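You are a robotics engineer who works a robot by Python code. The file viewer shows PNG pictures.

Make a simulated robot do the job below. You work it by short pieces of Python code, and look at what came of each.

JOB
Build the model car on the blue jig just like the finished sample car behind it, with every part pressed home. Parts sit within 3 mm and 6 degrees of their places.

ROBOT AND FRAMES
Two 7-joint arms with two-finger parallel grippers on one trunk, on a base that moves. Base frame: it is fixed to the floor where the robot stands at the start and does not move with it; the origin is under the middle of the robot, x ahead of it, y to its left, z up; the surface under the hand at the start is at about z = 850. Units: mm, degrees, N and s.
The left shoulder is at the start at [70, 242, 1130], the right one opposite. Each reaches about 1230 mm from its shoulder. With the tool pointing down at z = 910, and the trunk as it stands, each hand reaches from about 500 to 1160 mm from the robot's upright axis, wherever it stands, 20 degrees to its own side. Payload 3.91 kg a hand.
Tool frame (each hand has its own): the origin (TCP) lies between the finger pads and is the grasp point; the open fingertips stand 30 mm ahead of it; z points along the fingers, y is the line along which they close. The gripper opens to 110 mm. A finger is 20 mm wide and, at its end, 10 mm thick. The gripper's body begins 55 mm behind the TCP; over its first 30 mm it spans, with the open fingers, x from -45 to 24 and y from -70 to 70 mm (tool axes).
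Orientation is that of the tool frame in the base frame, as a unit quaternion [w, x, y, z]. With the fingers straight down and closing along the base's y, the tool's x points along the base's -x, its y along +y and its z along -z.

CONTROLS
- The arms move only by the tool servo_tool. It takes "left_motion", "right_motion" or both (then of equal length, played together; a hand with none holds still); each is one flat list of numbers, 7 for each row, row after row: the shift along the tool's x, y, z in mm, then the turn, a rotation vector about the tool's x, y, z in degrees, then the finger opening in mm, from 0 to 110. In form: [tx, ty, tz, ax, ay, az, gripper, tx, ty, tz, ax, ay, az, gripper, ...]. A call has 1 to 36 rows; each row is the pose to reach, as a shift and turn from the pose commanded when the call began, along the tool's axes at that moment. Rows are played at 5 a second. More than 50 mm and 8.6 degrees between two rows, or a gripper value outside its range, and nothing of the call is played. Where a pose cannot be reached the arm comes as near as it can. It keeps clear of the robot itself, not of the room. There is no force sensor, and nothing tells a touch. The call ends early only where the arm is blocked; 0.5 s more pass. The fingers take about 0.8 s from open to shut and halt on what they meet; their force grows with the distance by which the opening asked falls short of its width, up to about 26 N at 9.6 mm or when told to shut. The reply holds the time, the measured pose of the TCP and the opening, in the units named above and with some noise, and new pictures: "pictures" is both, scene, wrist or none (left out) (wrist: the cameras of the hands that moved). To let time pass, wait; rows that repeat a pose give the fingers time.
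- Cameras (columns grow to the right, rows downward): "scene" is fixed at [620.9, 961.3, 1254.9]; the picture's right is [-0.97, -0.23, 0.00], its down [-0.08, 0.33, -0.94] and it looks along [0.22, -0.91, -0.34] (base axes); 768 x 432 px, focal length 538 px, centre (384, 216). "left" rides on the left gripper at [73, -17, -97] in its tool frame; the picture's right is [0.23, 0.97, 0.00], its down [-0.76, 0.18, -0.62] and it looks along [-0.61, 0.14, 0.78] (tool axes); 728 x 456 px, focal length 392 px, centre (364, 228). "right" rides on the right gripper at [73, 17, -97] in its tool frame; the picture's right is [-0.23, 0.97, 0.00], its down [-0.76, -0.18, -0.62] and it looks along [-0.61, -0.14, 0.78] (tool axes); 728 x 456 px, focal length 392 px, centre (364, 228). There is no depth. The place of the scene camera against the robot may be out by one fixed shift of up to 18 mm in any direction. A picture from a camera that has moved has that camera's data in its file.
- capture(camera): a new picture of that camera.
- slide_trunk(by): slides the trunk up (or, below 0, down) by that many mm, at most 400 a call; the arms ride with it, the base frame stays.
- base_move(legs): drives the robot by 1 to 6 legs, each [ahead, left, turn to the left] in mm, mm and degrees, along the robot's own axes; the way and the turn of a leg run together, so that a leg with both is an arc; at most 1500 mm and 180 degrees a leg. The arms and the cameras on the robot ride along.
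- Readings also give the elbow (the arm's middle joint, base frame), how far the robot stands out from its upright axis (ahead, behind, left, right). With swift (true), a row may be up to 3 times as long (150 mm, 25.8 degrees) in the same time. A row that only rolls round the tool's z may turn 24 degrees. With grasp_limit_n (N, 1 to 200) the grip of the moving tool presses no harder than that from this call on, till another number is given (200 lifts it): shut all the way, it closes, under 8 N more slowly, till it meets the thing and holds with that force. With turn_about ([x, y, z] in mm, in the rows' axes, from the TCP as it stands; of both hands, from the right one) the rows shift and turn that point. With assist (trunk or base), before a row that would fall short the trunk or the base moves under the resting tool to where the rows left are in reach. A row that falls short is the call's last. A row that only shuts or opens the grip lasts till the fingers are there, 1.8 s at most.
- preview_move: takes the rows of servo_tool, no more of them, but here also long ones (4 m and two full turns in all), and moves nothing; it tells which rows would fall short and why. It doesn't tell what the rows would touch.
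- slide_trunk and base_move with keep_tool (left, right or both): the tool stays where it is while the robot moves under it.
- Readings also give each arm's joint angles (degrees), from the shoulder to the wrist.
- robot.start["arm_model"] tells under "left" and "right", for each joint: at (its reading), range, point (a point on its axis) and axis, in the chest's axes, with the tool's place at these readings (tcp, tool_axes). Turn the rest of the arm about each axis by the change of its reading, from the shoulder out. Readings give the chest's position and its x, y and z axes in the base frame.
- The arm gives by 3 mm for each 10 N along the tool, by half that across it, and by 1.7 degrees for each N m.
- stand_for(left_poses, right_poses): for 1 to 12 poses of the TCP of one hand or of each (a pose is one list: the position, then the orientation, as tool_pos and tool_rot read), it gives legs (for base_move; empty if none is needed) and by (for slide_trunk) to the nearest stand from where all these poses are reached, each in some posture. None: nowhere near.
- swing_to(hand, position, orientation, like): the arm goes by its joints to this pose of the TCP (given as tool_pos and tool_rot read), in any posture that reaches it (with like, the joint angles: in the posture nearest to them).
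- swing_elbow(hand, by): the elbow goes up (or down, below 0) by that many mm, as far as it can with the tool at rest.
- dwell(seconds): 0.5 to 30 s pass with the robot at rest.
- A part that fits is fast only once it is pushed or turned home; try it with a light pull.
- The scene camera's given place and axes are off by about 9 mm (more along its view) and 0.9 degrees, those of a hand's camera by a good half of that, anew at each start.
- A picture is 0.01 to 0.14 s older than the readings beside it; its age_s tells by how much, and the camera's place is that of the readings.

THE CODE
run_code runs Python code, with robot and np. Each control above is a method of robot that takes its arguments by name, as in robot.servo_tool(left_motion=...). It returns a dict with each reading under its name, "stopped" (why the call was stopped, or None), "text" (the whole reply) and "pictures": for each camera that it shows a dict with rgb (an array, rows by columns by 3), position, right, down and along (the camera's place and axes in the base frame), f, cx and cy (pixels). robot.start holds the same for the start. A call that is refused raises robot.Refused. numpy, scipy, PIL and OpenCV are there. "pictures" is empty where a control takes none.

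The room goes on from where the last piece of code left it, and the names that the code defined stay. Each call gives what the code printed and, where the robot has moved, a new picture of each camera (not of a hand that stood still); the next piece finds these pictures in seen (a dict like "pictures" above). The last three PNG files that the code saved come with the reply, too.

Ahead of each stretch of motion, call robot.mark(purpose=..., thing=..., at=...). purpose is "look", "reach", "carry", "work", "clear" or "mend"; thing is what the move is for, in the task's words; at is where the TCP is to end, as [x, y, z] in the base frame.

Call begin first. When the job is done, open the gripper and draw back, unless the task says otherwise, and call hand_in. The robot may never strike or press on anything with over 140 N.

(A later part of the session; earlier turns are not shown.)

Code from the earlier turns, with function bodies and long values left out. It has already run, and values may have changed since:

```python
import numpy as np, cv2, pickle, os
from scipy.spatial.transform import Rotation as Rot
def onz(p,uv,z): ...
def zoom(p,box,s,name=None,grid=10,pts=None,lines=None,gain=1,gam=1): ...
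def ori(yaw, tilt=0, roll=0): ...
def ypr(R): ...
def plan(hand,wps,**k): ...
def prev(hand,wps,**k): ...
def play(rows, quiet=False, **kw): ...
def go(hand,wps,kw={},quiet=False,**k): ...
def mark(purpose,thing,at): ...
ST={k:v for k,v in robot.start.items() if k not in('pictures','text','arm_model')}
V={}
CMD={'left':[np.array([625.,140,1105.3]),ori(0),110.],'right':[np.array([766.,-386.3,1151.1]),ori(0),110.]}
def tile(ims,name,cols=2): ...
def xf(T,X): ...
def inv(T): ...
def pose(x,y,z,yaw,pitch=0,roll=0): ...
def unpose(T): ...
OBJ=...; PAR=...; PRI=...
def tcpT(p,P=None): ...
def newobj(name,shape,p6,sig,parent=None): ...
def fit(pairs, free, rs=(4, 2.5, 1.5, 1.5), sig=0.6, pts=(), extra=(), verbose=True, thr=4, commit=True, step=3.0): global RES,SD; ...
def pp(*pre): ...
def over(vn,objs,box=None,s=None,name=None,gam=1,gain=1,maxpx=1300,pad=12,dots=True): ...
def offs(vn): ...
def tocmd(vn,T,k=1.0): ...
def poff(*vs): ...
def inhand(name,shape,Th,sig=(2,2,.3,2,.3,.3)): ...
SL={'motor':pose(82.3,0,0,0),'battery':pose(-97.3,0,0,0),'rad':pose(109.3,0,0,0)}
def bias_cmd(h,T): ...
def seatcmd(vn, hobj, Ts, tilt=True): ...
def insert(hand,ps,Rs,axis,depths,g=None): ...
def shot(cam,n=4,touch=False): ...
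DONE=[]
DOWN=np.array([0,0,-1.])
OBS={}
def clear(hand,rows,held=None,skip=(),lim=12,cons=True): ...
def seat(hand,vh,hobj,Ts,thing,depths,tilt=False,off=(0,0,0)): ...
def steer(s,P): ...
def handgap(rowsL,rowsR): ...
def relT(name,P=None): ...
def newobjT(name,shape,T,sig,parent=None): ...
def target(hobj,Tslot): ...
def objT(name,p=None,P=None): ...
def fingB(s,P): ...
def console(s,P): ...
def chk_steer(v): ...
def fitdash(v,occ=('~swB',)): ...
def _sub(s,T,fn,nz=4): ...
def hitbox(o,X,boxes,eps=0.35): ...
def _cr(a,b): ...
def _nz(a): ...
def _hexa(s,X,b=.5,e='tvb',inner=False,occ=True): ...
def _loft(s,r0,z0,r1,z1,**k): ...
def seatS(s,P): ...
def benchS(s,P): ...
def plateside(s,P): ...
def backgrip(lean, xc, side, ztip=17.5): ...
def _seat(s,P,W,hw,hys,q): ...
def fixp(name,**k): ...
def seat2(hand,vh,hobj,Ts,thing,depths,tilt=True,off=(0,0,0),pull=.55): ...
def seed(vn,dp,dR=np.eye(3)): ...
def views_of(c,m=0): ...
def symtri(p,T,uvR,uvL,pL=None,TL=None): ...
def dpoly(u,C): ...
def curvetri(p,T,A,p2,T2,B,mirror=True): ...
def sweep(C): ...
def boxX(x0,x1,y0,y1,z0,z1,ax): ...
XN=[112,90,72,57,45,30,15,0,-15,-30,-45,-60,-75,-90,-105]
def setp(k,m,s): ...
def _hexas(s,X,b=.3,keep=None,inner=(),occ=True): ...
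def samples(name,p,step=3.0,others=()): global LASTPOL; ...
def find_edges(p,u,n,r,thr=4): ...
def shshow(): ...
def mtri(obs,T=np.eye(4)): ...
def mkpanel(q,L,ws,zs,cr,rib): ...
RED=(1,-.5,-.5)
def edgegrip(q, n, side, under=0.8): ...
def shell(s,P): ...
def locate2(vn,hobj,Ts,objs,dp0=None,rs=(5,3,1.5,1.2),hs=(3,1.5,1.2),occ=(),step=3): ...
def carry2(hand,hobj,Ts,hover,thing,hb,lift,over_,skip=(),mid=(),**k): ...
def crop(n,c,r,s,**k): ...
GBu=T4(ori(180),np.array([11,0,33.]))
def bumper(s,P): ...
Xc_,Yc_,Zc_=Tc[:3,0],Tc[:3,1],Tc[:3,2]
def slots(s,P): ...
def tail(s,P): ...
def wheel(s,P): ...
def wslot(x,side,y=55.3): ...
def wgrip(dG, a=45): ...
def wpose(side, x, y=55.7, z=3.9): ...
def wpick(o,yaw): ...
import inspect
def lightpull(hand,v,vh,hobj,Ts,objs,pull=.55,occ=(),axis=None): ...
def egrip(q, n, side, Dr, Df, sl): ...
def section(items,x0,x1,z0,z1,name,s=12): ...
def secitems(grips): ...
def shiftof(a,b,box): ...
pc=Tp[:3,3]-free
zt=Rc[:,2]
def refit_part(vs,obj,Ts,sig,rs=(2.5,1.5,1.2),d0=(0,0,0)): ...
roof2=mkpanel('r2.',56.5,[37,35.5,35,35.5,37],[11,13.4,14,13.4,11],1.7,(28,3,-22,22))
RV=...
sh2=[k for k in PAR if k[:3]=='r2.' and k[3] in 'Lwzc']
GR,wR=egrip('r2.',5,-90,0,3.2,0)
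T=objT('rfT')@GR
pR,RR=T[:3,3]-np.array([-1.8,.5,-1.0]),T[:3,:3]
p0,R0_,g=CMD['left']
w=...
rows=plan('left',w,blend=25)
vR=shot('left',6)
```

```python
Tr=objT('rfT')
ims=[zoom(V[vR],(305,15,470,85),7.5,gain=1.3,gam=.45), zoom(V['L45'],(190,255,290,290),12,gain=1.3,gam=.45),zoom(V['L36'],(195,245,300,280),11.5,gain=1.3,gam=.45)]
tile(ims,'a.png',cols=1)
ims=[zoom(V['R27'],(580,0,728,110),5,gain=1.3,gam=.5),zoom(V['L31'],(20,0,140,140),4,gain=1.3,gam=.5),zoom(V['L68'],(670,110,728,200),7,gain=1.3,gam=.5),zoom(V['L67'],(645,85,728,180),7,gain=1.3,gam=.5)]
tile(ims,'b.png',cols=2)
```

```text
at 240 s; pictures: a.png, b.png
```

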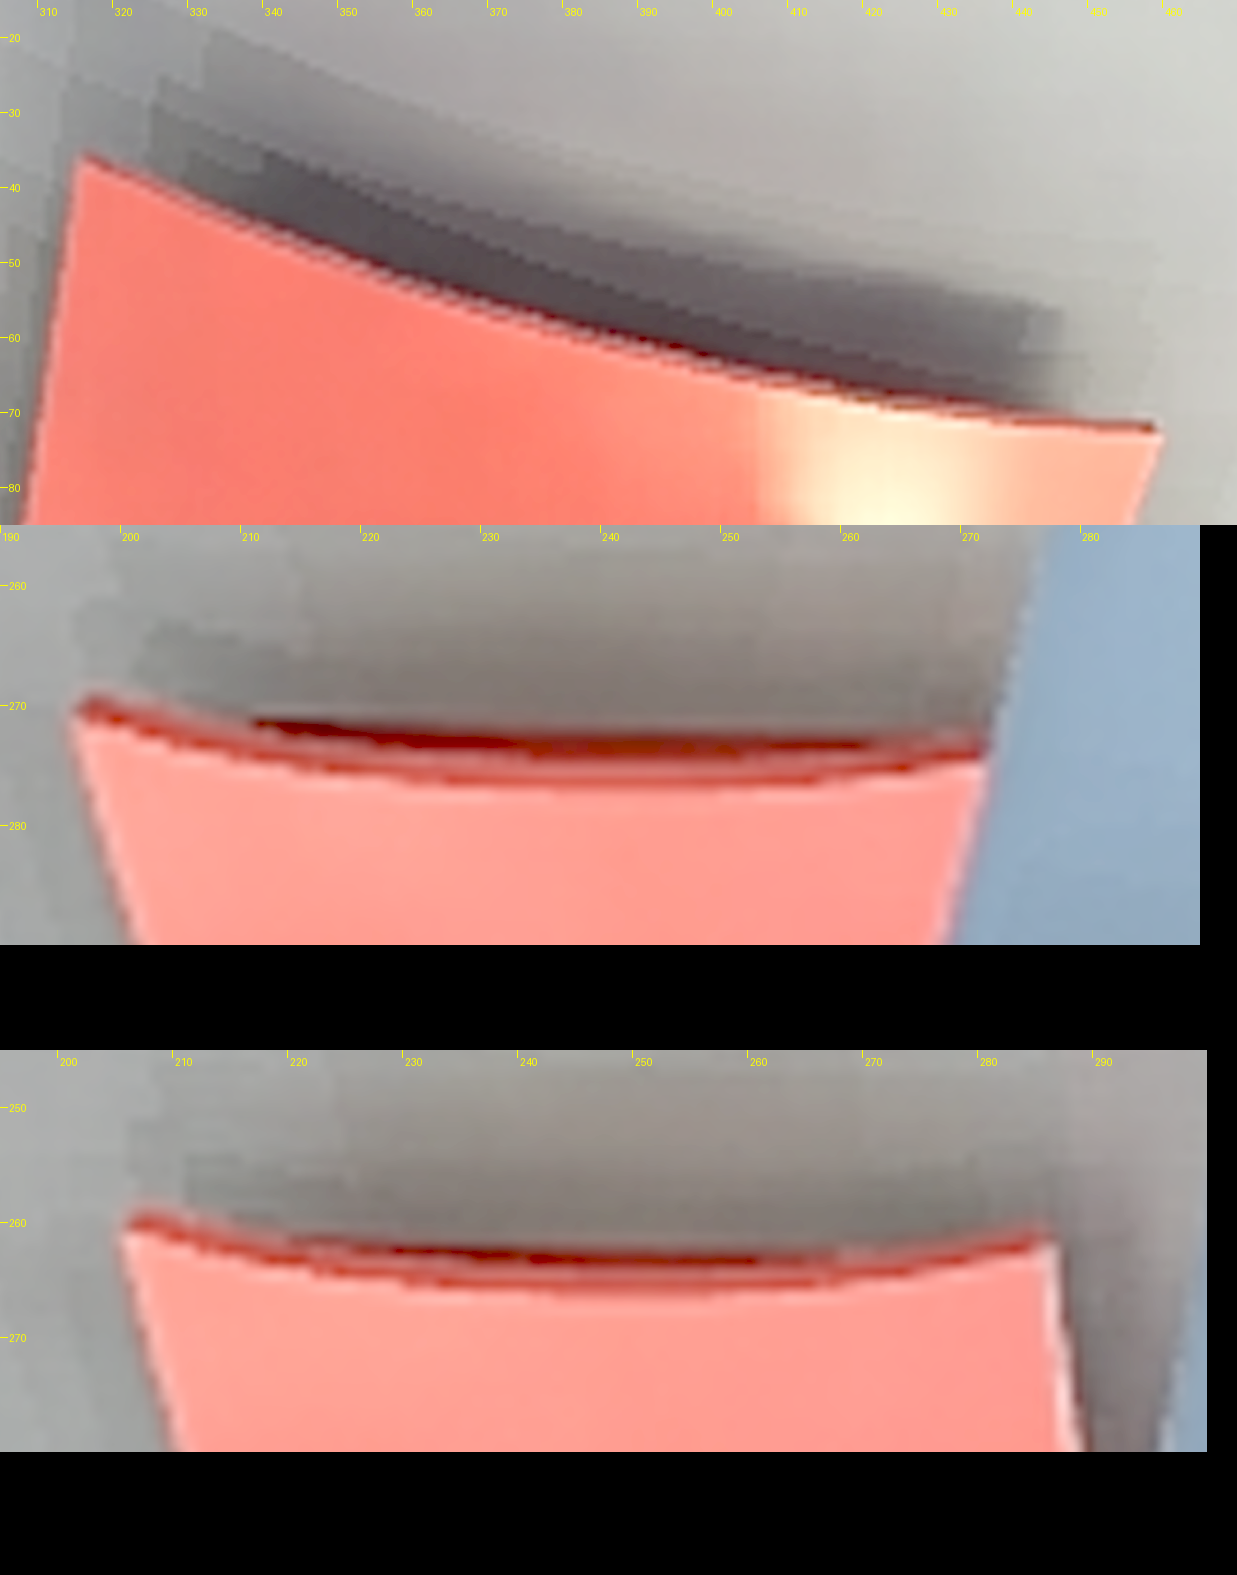

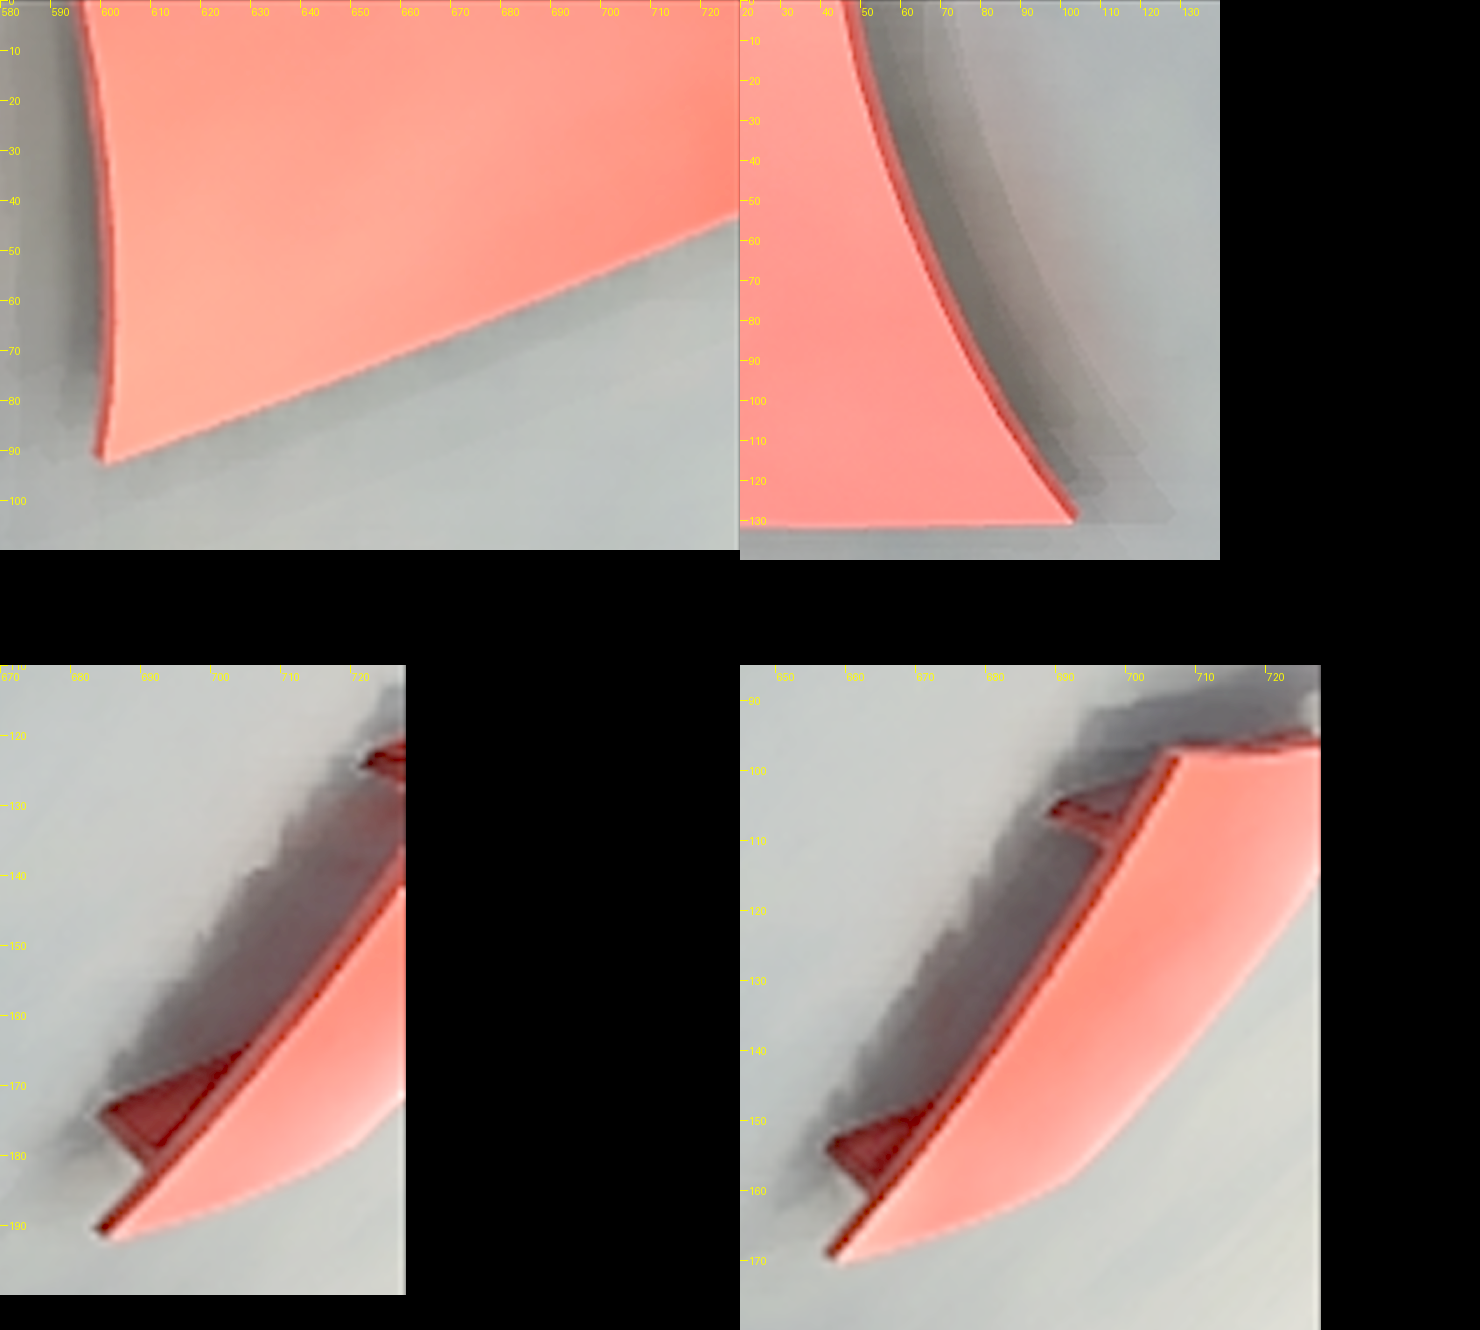

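```python
Ti=inv(objT('rfT'))
for n,u in (('L67',(656.7,153.3)),('L67',(688.6,106.3)),('L67',(690,104)),('L68',(683.5,173.8)),('L68',(721.3,124.2)),('L45',(210.7,271.0)),('L36',(218.8,261.3))):
    print(n,u,np.round(xf(Ti,onz(V[n],u,PAR['tz'])),1))
```

```text
L67 (656.7, 153.3) [-26.1 -24.6  -0. ]
L67 (688.6, 106.3) [-24.8  24.1   0. ]
L67 (690, 104) [-25.   26.4   0. ]
L68 (683.5, 173.8) [-25.8 -24.6  -0. ]
L68 (721.3, 124.2) [-24.9  24.6   0. ]
L45 (210.7, 271.0) [ 24.7 -26.   -0. ]
L36 (218.8, 261.3) [ 25. -26.  -0.]
at 240 s; pictures: none, as the robot has not moved
```

```python
SL['rf']=pose(-30.36,0,71.55,0)
GR,wR=egrip('r2.',5,-90,0,3.35,0)
T=objT('rfT')@GR; p,R=tocmd(vR,T)
mark('reach','roof',p)
go('left',[(p-R[:,2]*11,R,64,25),(p,R,62,10)],blend=5)
v0=shot('left',5); seed(v0,*offs(vR)); fit({v0:['rfT']},['v_'+v0+'.'],rs=(3,2,1.2)); poff(v0)
Th=inv(tcpT(V[v0]))@objT('rfT'); print('err',np.round(unpose(inv(GR)@inv(Th)),2))
over(v0,['rfT'],name='a.png',pad=40)
```

```text
tip beyond corners (rear top, rear bottom, front top, front bottom) [2.66 0.26 3.35 0.95] w 56.81
left at [856.8 -58.1 889.6] ypr [ 1.784e+02 -1.100e-01 -0.000e+00] w 62.9 | meas-cmd [-2.03 -0.48 -1.34] [ 0.2  -0.22 -0.16] q [90.6, 23.5, -95.4, 100.8, -90.9, 84.5, 75.8]
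L78/rfT 245/246 0.12
L78 true-cmd [-1.29  0.22 -0.66] [-0.01 -0.24 -0.25]
err [ 0.22  0.83 -0.71  0.11  0.18 -0.2 ]
at 241 s; pictures: scene, left, a.png
```

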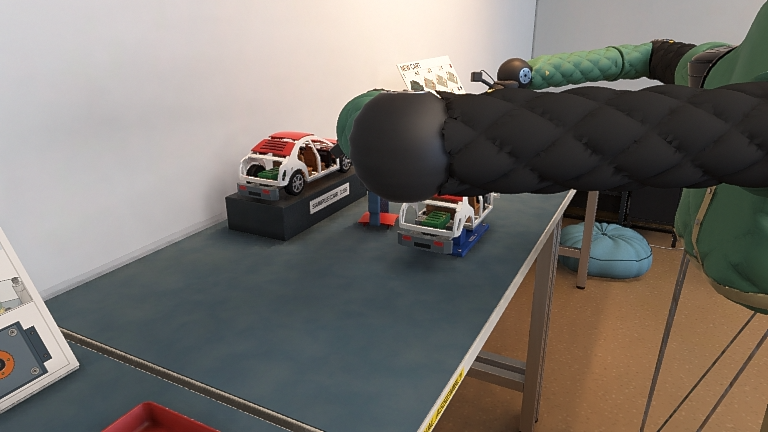

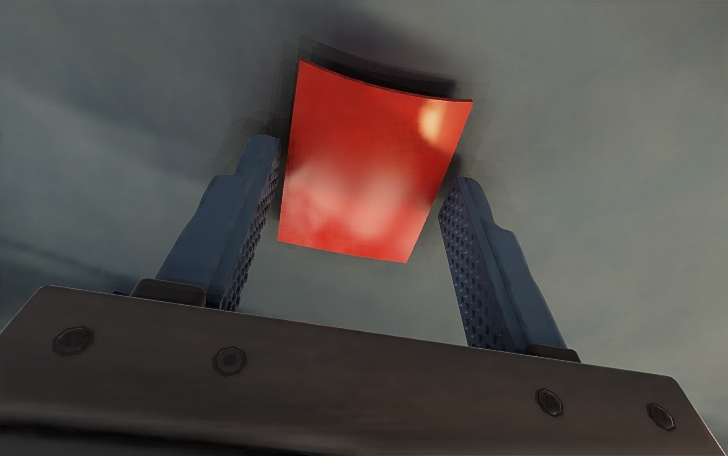

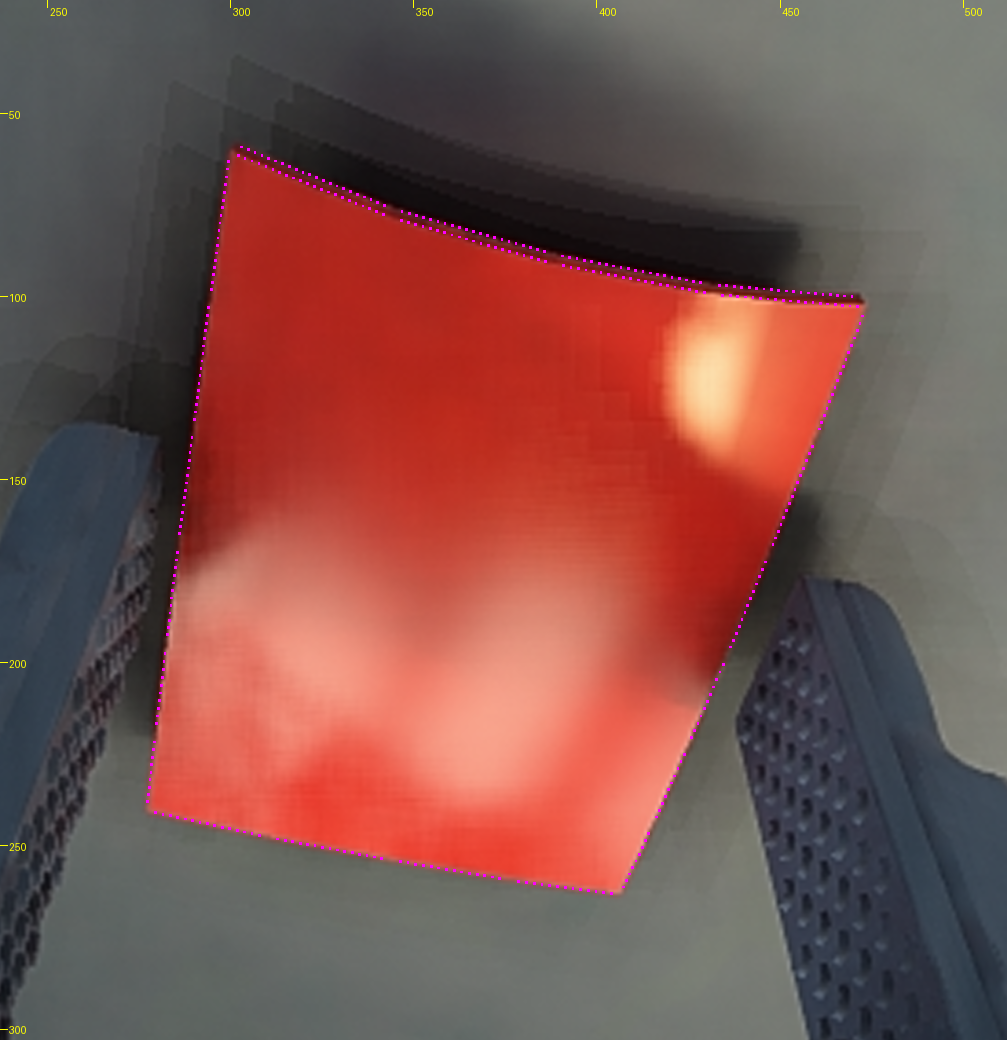

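```python
p2=p+np.array([0.1,0.5,-.4])
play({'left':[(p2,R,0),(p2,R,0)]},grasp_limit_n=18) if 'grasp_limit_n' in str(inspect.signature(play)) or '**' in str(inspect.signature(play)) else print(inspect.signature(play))
print(ST['left_gripper_width'])
```

```text
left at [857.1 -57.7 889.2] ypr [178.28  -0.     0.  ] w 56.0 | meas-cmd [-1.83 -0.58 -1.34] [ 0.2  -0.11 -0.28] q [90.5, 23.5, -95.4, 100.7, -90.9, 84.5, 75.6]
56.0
at 243 s; pictures: scene, left
```

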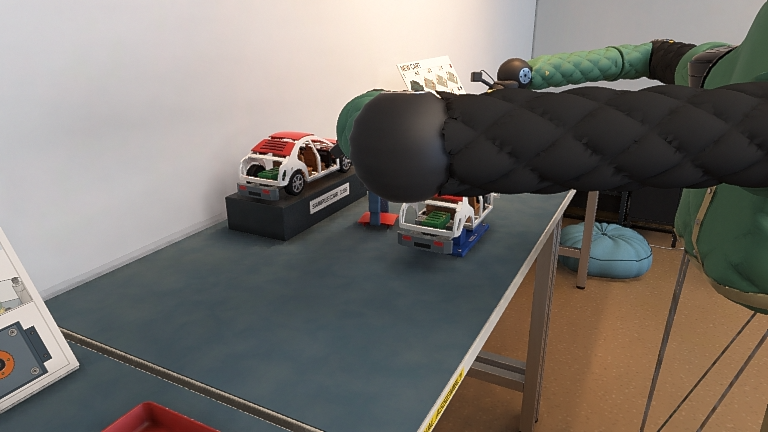

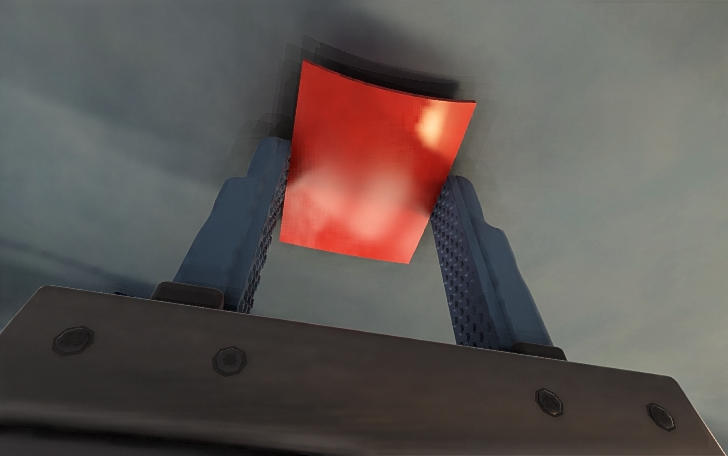

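```python
v=shot('left',5)
Th=inv(tcpT(V[v0]))@objT('rfT'); print('before',np.round(unpose(Th),2))
Th[1,3]=0; Th[2,3]-=.4
inhand('rfH',roof2,Th,(.5,.7,.5,.5,.25,.25)); OBJ['rfH']['pol']=RED; OBJ['rfH']['fat']=0
fit({v:['rfH']},['rfH.'],rs=(3,1.5,1.2)); pp('rfH.')
print('err',np.round(unpose(inv(GR)@inv(relT('rfH'))),2))
over(v,['rfH'],name='a.png',pad=30)
```

```text
before [ -0.35  -0.97  40.79  89.89  -0.2  179.82]
L79/rfH 211/212 0.11
rfH. x=-0.21(0.07) y=-0.03(0.04) z=40.37(0.10) a=89.91(0.05) b=-0.30(0.16) c=179.82(0.09)
err [ 0.09 -0.18 -0.29  0.09  0.18 -0.3 ]
at 243 s; pictures: a.png
```

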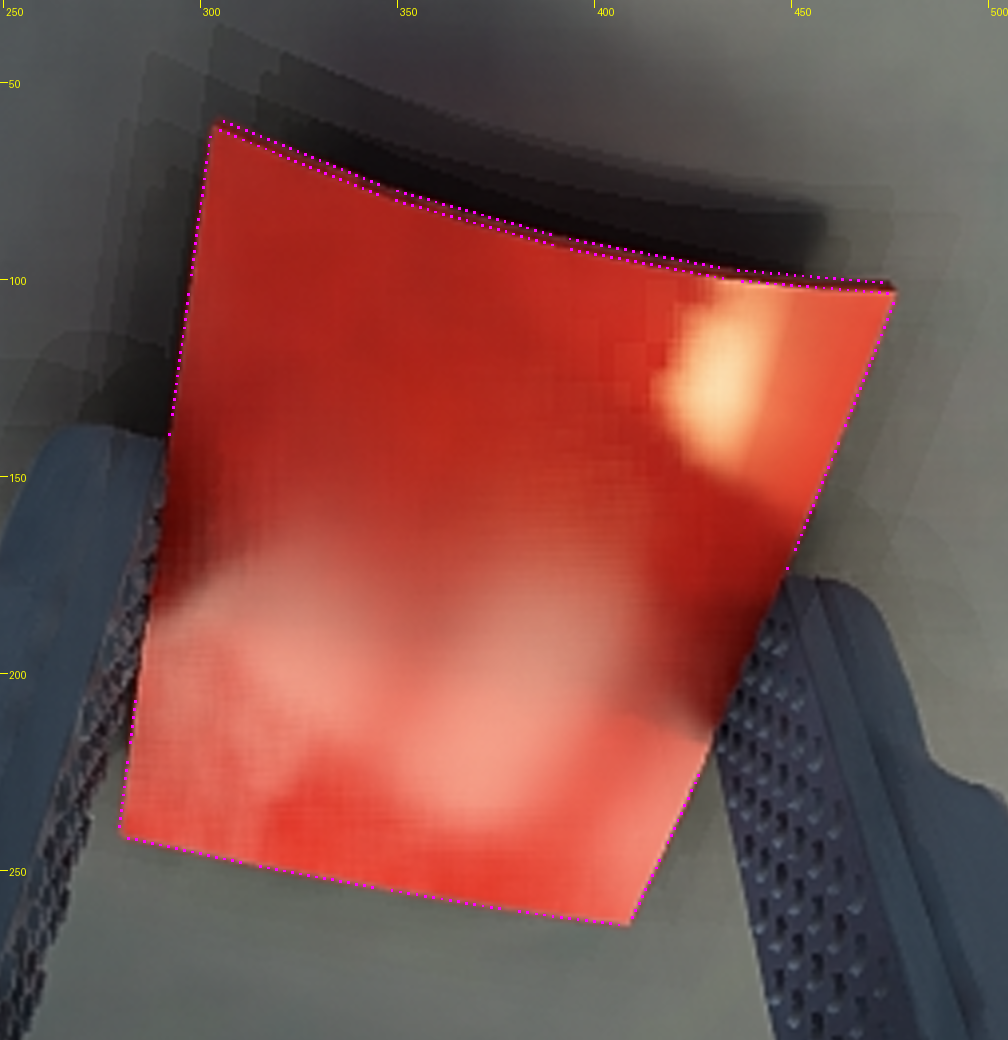

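```python
for k in 'xyzabc': PRI['rfH.'+k]=(PAR['rfH.'+k],{'x':.4,'y':.2,'z':.2,'a':.3,'b':.3,'c':1}[k])
del OBS['roof']
RB=(-29,29,-38,38,0,17)
Tt=target('rfH',SL['rf']); pT,RT=bias_cmd('left',Tt)
mid=[(np.array([835,-46,1030.]),CMD['left'][1],0)]
vh=carry2('left','rfH',SL['rf'],18,'roof',RB,[0,0,40],42,mid=mid)
```

```text
to [ 707.4   16.4 1013.3] [165.8  -0.3   0.3]
(9, 'every row is in reach')
clearance (8 rows): {('held', 'car'): (6.0, 7)}
hand gap 267.5
left at [ 704.9   17.4 1028.9] ypr [166.22  -0.48   0.17] w 56.0 | meas-cmd [-2.49  1.04 -2.37] [ 0.09 -0.2   0.37] q [98.9, 34.7, -87.9, 123.7, -80.8, 91.4, 75.4]
at 245 s; pictures: scene, left
```

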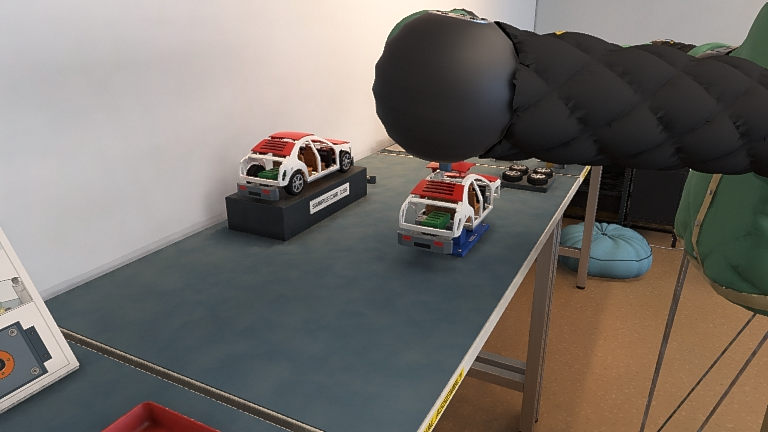

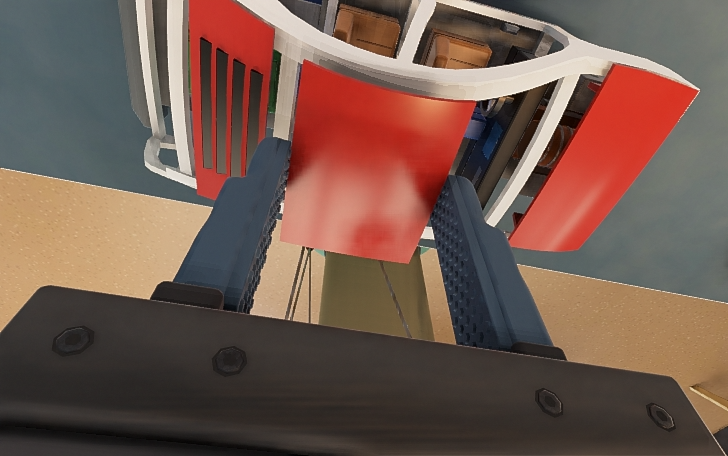

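```python
RO=['shC','hdC','lvC','tbC']
e=locate2(vh,'rfH',SL['rf'],RO,dp0=([-2.0,.0,-1.8],np.eye(3)),occ=['daC','srC','slC','beC'])
over(vh,['rfH']+RO,name='a.png',box=(120,0,710,280))
```

```text
L80/rfH 200/213 0.16
rfH. x=-0.30(0.07) y=0.01(0.05) z=40.55(0.10) a=89.92(0.06) b=-0.35(0.18) c=179.88(0.10)
L80/shC 610/669 0.24 | L80/hdC 223/238 0.42 | L80/lvC 134/148 0.37 | L80/tbC 108/108 0.11
L80 true-cmd [-1.98 -0.58 -2.29] [ 0.24 -0.39  0.09]
L80 part in slot frame [ 1.09  0.32 15.82  0.07  0.37  0.38]
at 245 s; pictures: a.png
```

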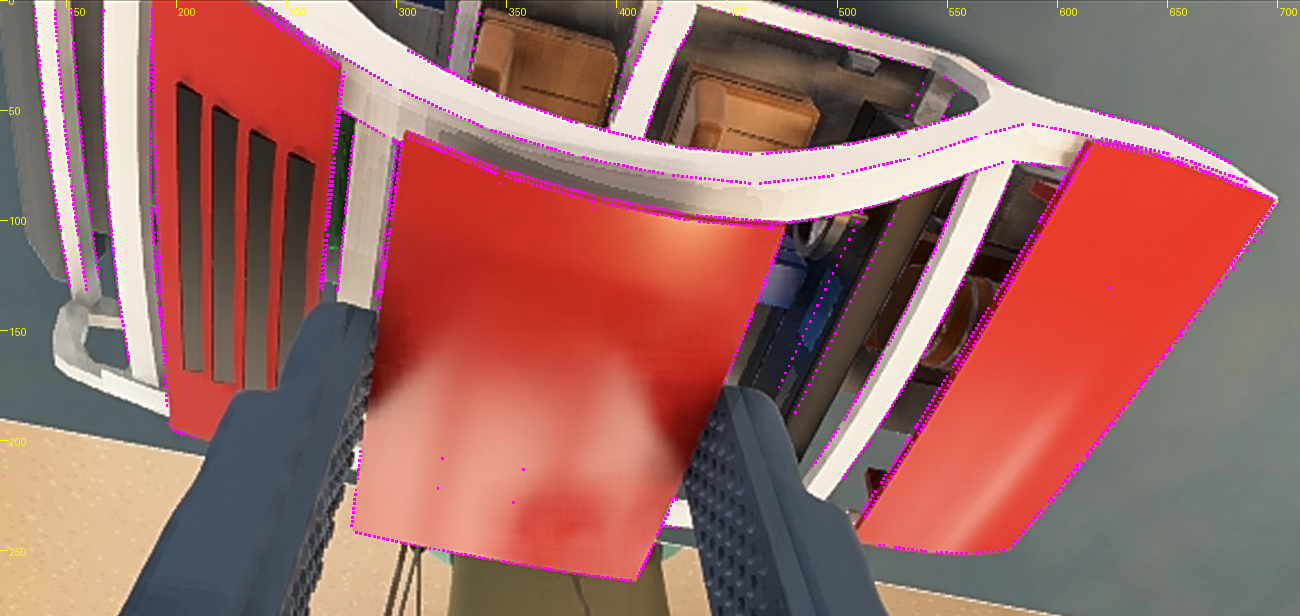

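```python
ps,Rs=seatcmd(vh,'rfH',SL['rf'],tilt=True); print(np.round(ps,2),np.round(ypr(Rs),2))
mark('work','roof',ps); insert('left',ps,Rs,DOWN,[13.5,10,6.5,3.5,1,-2,-5,-5])
v=shot('left',5,touch=True)
e=locate2(v,'rfH',SL['rf'],RO,dp0=(offs(vh)[0]+[0,0,5],offs(vh)[1]),rs=(4,2,1.5,1.2),occ=['daC','srC','slC','beC'])
over(v,['rfH']+RO,name='a.png',box=(120,0,728,300))
```

```text
[ 707.71   17.68 1015.44] [1.6578e+02 6.0000e-02 6.8000e-01]
left at [ 705.8   18.2 1012.5] ypr [ 1.6564e+02 -3.0000e-02  2.3000e-01] w 56.0 | meas-cmd [-1.91  0.52  2.06] [ 0.42 -0.2  -0.14] q [97.6, 34.8, -88.7, 123.8, -81.9, 90.8, 74.7]
L81/rfH 201/213 0.18
rfH. x=-0.08(0.07) y=0.10(0.05) z=40.23(0.10) a=89.91(0.06) b=-0.32(0.19) c=180.18(0.10)
L81/shC 666/758 0.32 | L81/hdC 243/253 0.35 | L81/lvC 139/158 0.43 | L81/tbC 124/124 0.11
L81 true-cmd [-2.55 -0.75  2.09] [ 0.58 -0.5  -0.38]
L81 part in slot frame [ 0.15 -0.29 -0.3  -0.46  0.33  0.32]
at 247 s; pictures: scene, left, a.png
```

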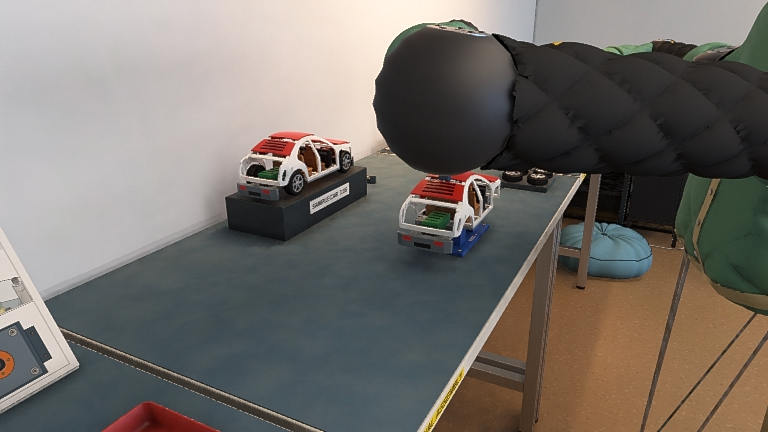

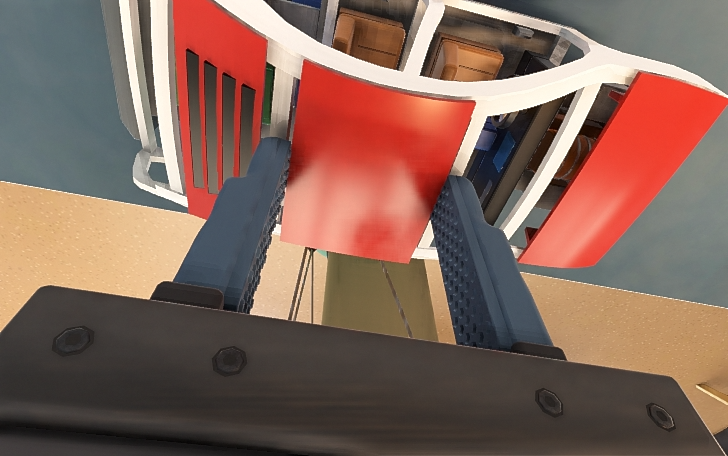

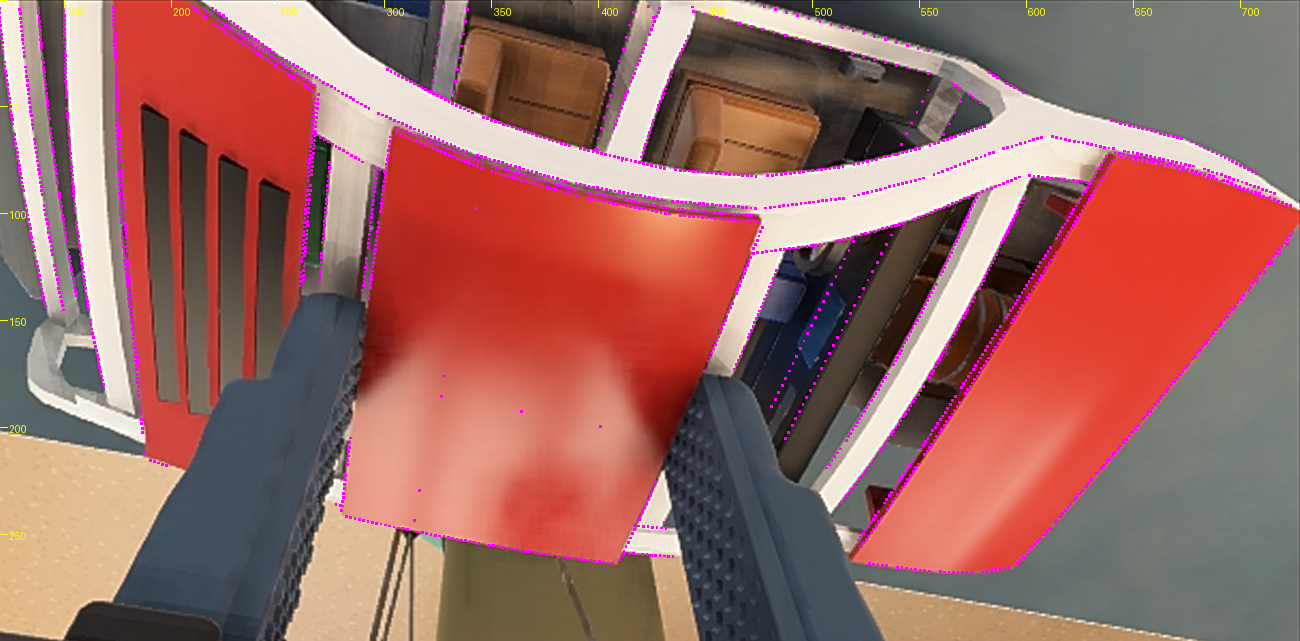

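```python
vP=v
v=lightpull('left',vP,vh,'rfH',SL['rf'],RO,pull=.45,occ=['daC','srC','slC','beC'])
a=V[vP]['rgb'].astype(np.float32); b=V[v]['rgb'].astype(np.float32)
for bx in ((175,20,270,170),(480,60,620,190),(330,5,500,75),(300,60,475,110)): print(bx,shiftof(a,b,bx))
```

```text
left at [ 705.8   18.2 1012.6] ypr [1.6564e+02 9.0000e-02 2.4000e-01] w 56.0 | meas-cmd [-1.91  0.52 -2.67] [ 0.43 -0.09 -0.14] q [97.7, 34.8, -88.6, 123.8, -81.8, 90.9, 74.8]
L82/rfH 202/213 0.18
rfH. x=-0.07(0.07) y=0.10(0.05) z=40.25(0.10) a=89.95(0.06) b=-0.33(0.19) c=180.16(0.10)
L82/shC 657/758 0.32 | L82/hdC 241/253 0.34 | L82/lvC 135/160 0.42 | L82/tbC 124/124 0.11
L82 true-cmd [-2.53 -0.75 -2.73] [ 0.58 -0.41 -0.32]
L82 part in slot frame [ 0.16 -0.31 -0.31 -0.44  0.32  0.22]
give 4.38 held 0.44 of 0.45
(175, 20, 270, 170) [ 0.  -0.2]
(480, 60, 620, 190) [-0.03  0.04]
(330, 5, 500, 75) [ 0.11 -0.13]
(300, 60, 475, 110) [ 0.15 -0.02]
at 247 s; pictures: scene
```

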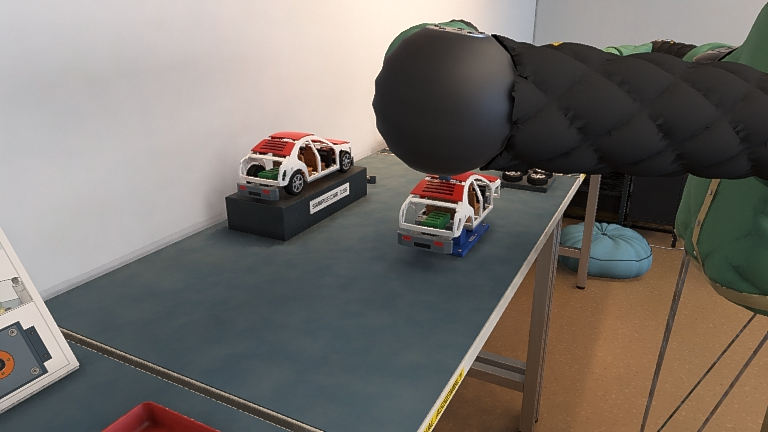

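```python
newobjT('rfC',roof2,SL['rf'],(.3,.1,.3,.1,.1,.1),'car'); OBJ['rfC']['pol']=RED; OBJ['rfC']['fat']=0; DONE.append('rfC')
OBS['car'][1].append((-59,-2,-38,38,80,88))
pp('fbT.'); print(np.round(GBu,2)); print({k:v for k,v in OBJ['fbT'].items() if k!='shape'}, {k:v for k,v in OBJ['rbH'].items() if k!='shape'})
T=objT('fbT')@GBu; pF,RF=T[:3,3]-np.array([-1.8,.7,-.5]),T[:3,:3]; print(np.round(pF,1),np.round(ypr(RF),1))
print({k:(np.round(v[0][:3,3],0) ,v[1]) for k,v in OBS.items() if k in('sample','pedestal','wall','tray')})
p0,R0_,g=CMD['left']
pn=p0-Zc_*.4+Xc_*.6
w=[(pn+Zc_*22,R0_,59.2,25),(np.array([800,-190,1045.]),ori(200),90),(np.array([940,-345,985.]),ori(245),110),(pF+[0,0,45],RF,110,25)]
print(prev('left',w,blend=30)); rows=plan('left',w,blend=30)
c=clear('left',rows[1:],lim=25,cons=False); clear('left',[(pF+[0,0,d],RF,110) for d in (45,30,15,0)],lim=25,cons=False)
print(min(handgap(rows,[tuple(CMD['right'])]*len(rows))))
print(ST['left_elbow'] if 'left_elbow' in ST else [k for k in ST])
```

```text
fbT. x=979.27(0.00) y=-339.39(0.00) z=849.59(0.00) a=78.12(0.00) b=0.00(0.00) c=-0.01(0.00)
[[ 1. -0.  0. 11.]
 [-0. -1.  0.  0.]
 [ 0.  0. -1. 33.]
 [ 0.  0.  0.  1.]]
{'parent': None} {'parent': 'tool'}
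[ 983.3 -329.3  883.1] [-101.9    0.     0. ]
{'pedestal': (array([1038.,  -94.,  850.]), [(-160, 160, -71, 71, 0, 69)]), 'sample': (array([1037.,  -99.,  941.]), [(-157, 140, -49, 49, -15, 8), (-144, 126, -56, 56, -24, 40), (-140, 118, -56, 56, 0, 53), (-122, 60, -52, 52, 50, 80), (-90, 25, -46, 46, 80, 88)]), 'wall': (array([1038.,  -94.,  850.]), [(-2000, 2000, 116.5, 300, 0, 1000)]), 'tray': (array([ 556., -412.,  850.]), [(-61, 61, -61, 61, 0, 31)])}
(17, 'every row is in reach')
clearance (16 rows): {('fingers', 'car'): (14.4, 0)}
clearance (4 rows): {('camera', 'sample'): (10.2, 3), ('fingers', 'table'): (3.3, 3)}
142.2
[656.1, 518.7, 1189.4]
at 247 s; pictures: scene
```

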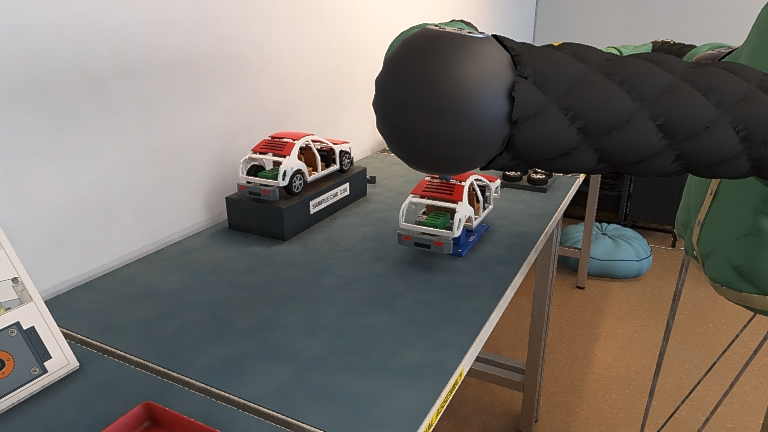

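```python
mark('clear','roof',pn+Zc_*22)
play({'left':[(pn,R0_,59.2)]})
rows=plan('left',w,blend=30)
mark('reach','front bumper',pF)
play({'left':rows})
vF=shot('left',6)
seed(vF,np.array([-1.8,.7,-.5]))
over(vF,['fbT'],name='a.png',pad=40)
```

```text
left at [ 706.4   17.5 1013.7] ypr [1.6564e+02 9.0000e-02 2.4000e-01] w 62.8 | meas-cmd [-1.17  0.4  -1.17] [ 0.43 -0.09 -0.14] q [97.7, 34.8, -88.5, 123.7, -81.8, 90.9, 74.9]
left at [ 980.7 -328.4  926.1] ypr [-102.02    0.18   -0.14] w 108.4 | meas-cmd [-2.63  0.93 -1.99] [-0.14  0.19 -0.14] q [93.3, -10.5, -96.9, 53.5, -83.0, 85.4, 141.6]
at 252 s; pictures: scene, left, a.png
```

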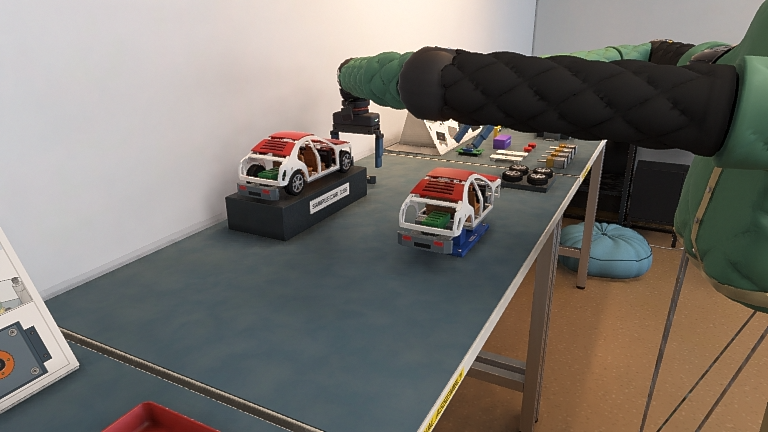

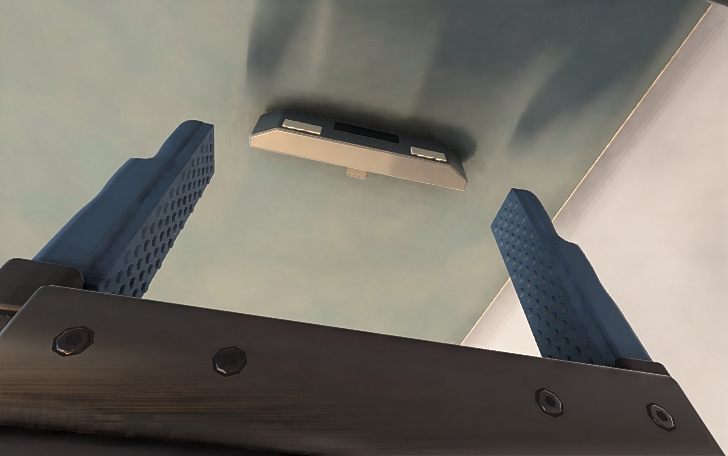

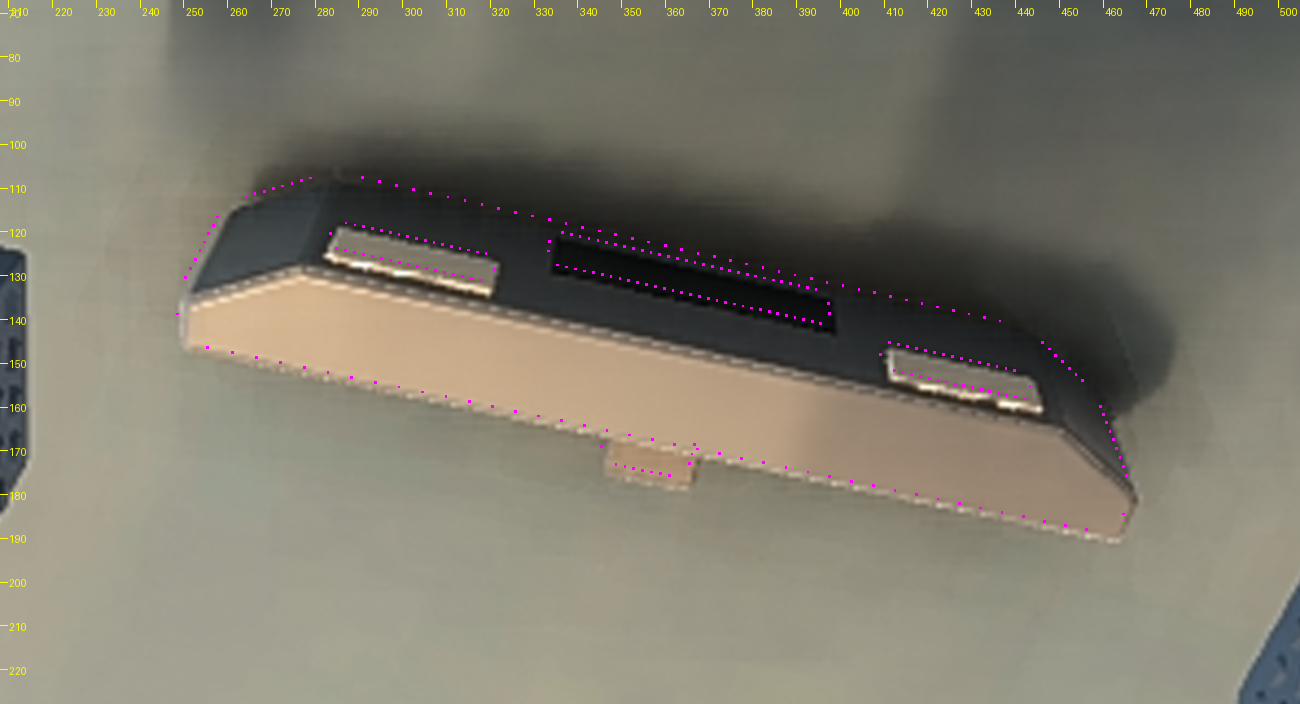

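```python
fit({vF:['fbT']},['v_'+vF+'.'],rs=(4,2.5,1.5,1.2),step=2); poff(vF)
pp('bu.')
over(vF,['fbT'],name='a.png',pad=15,gam=.7)
print([(n,d) for n,d in views_of(objT('fbT')[:3,3]+[0,0,10]) if n[0]!='S'])
```

```text
L83/fbT 241/259 0.25
L83 true-cmd [-2.25  1.26 -1.41] [-0.04  0.16 -0.05]
bu. W=48.78(0.00) e=5.71(0.00) D=11.80(0.00) Wf=37.88(0.00) H=22.18(0.00) tw=4.86(0.00) tl=10.78(0.00) t0=4.17(0.00) t1=9.78(0.00) l0=19.82(0.00) l1=35.84(0.00) lz0=12.81(0.00) lz1=18.82(0.00) ld=0.17(0.00) pw=14.87(0.00) pz0=4.02(0.00) pz1=11.83(0.00) b=1.36(0.00)
[('R0', 464), ('R2', 292), ('R3', 326), ('R10', 336), ('R16', 325), ('L83', 182)]
at 252 s; pictures: a.png
```

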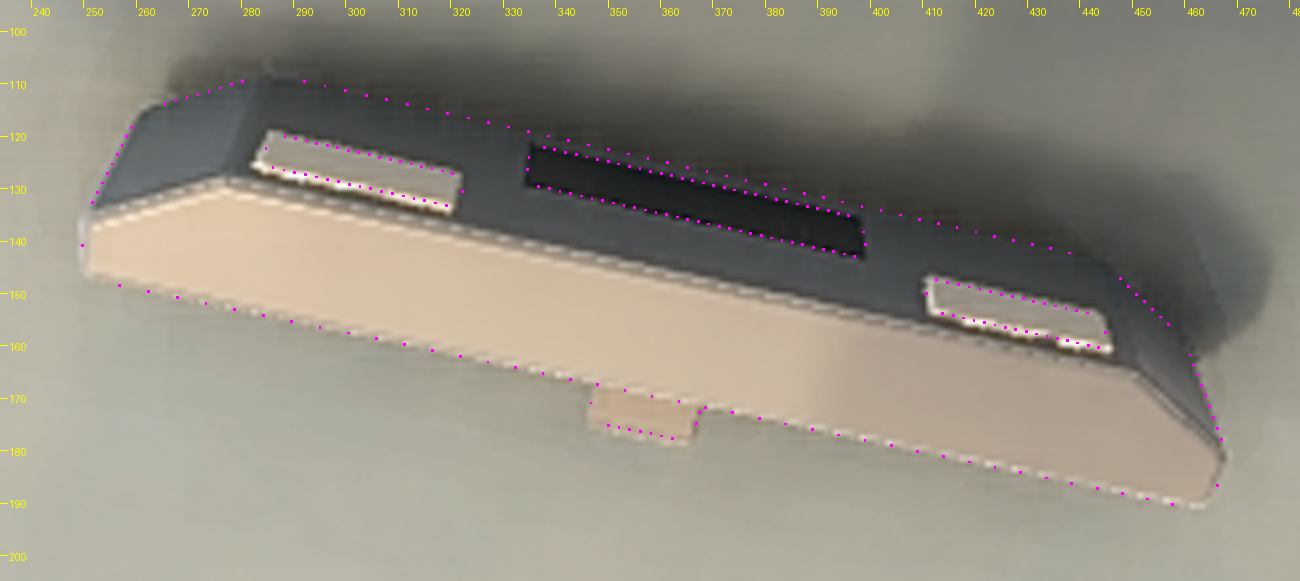

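```python
T=objT('fbT')@GBu; p,R=tocmd(vF,T); print(np.round(p,1))
mark('reach','front bumper',p)
go('left',[(p+[0,0,12],R,110,25),(p,R,110,10)],blend=5)
v0=shot('left',6); seed(v0,*offs(vF)); fit({v0:['fbT']},['v_'+v0+'.'],rs=(3,2,1.2),step=2); poff(v0)
Th=inv(tcpT(V[v0]))@objT('fbT'); print('err',np.round(unpose(inv(GBu)@inv(Th)),2))
over(v0,['fbT'],name='a.png',pad=40,gam=.7)
```

```text
[ 983.8 -329.9  884. ]
left at [ 982.  -329.6  881.5] ypr [-101.93   -0.27    0.22] w 108.4 | meas-cmd [-1.78  0.29 -2.51] [ 0.18 -0.09 -0.1 ] q [90.8, -10.9, -98.6, 52.7, -84.6, 83.0, 141.4]
L84/fbT 310/323 0.29
L84 true-cmd [-1.21  1.14 -2.49] [ 0.15 -0.07 -0.13]
err [ 0.09  1.05  1.07  0.08  0.23 -0.19]
at 253 s; pictures: scene, left, a.png
```

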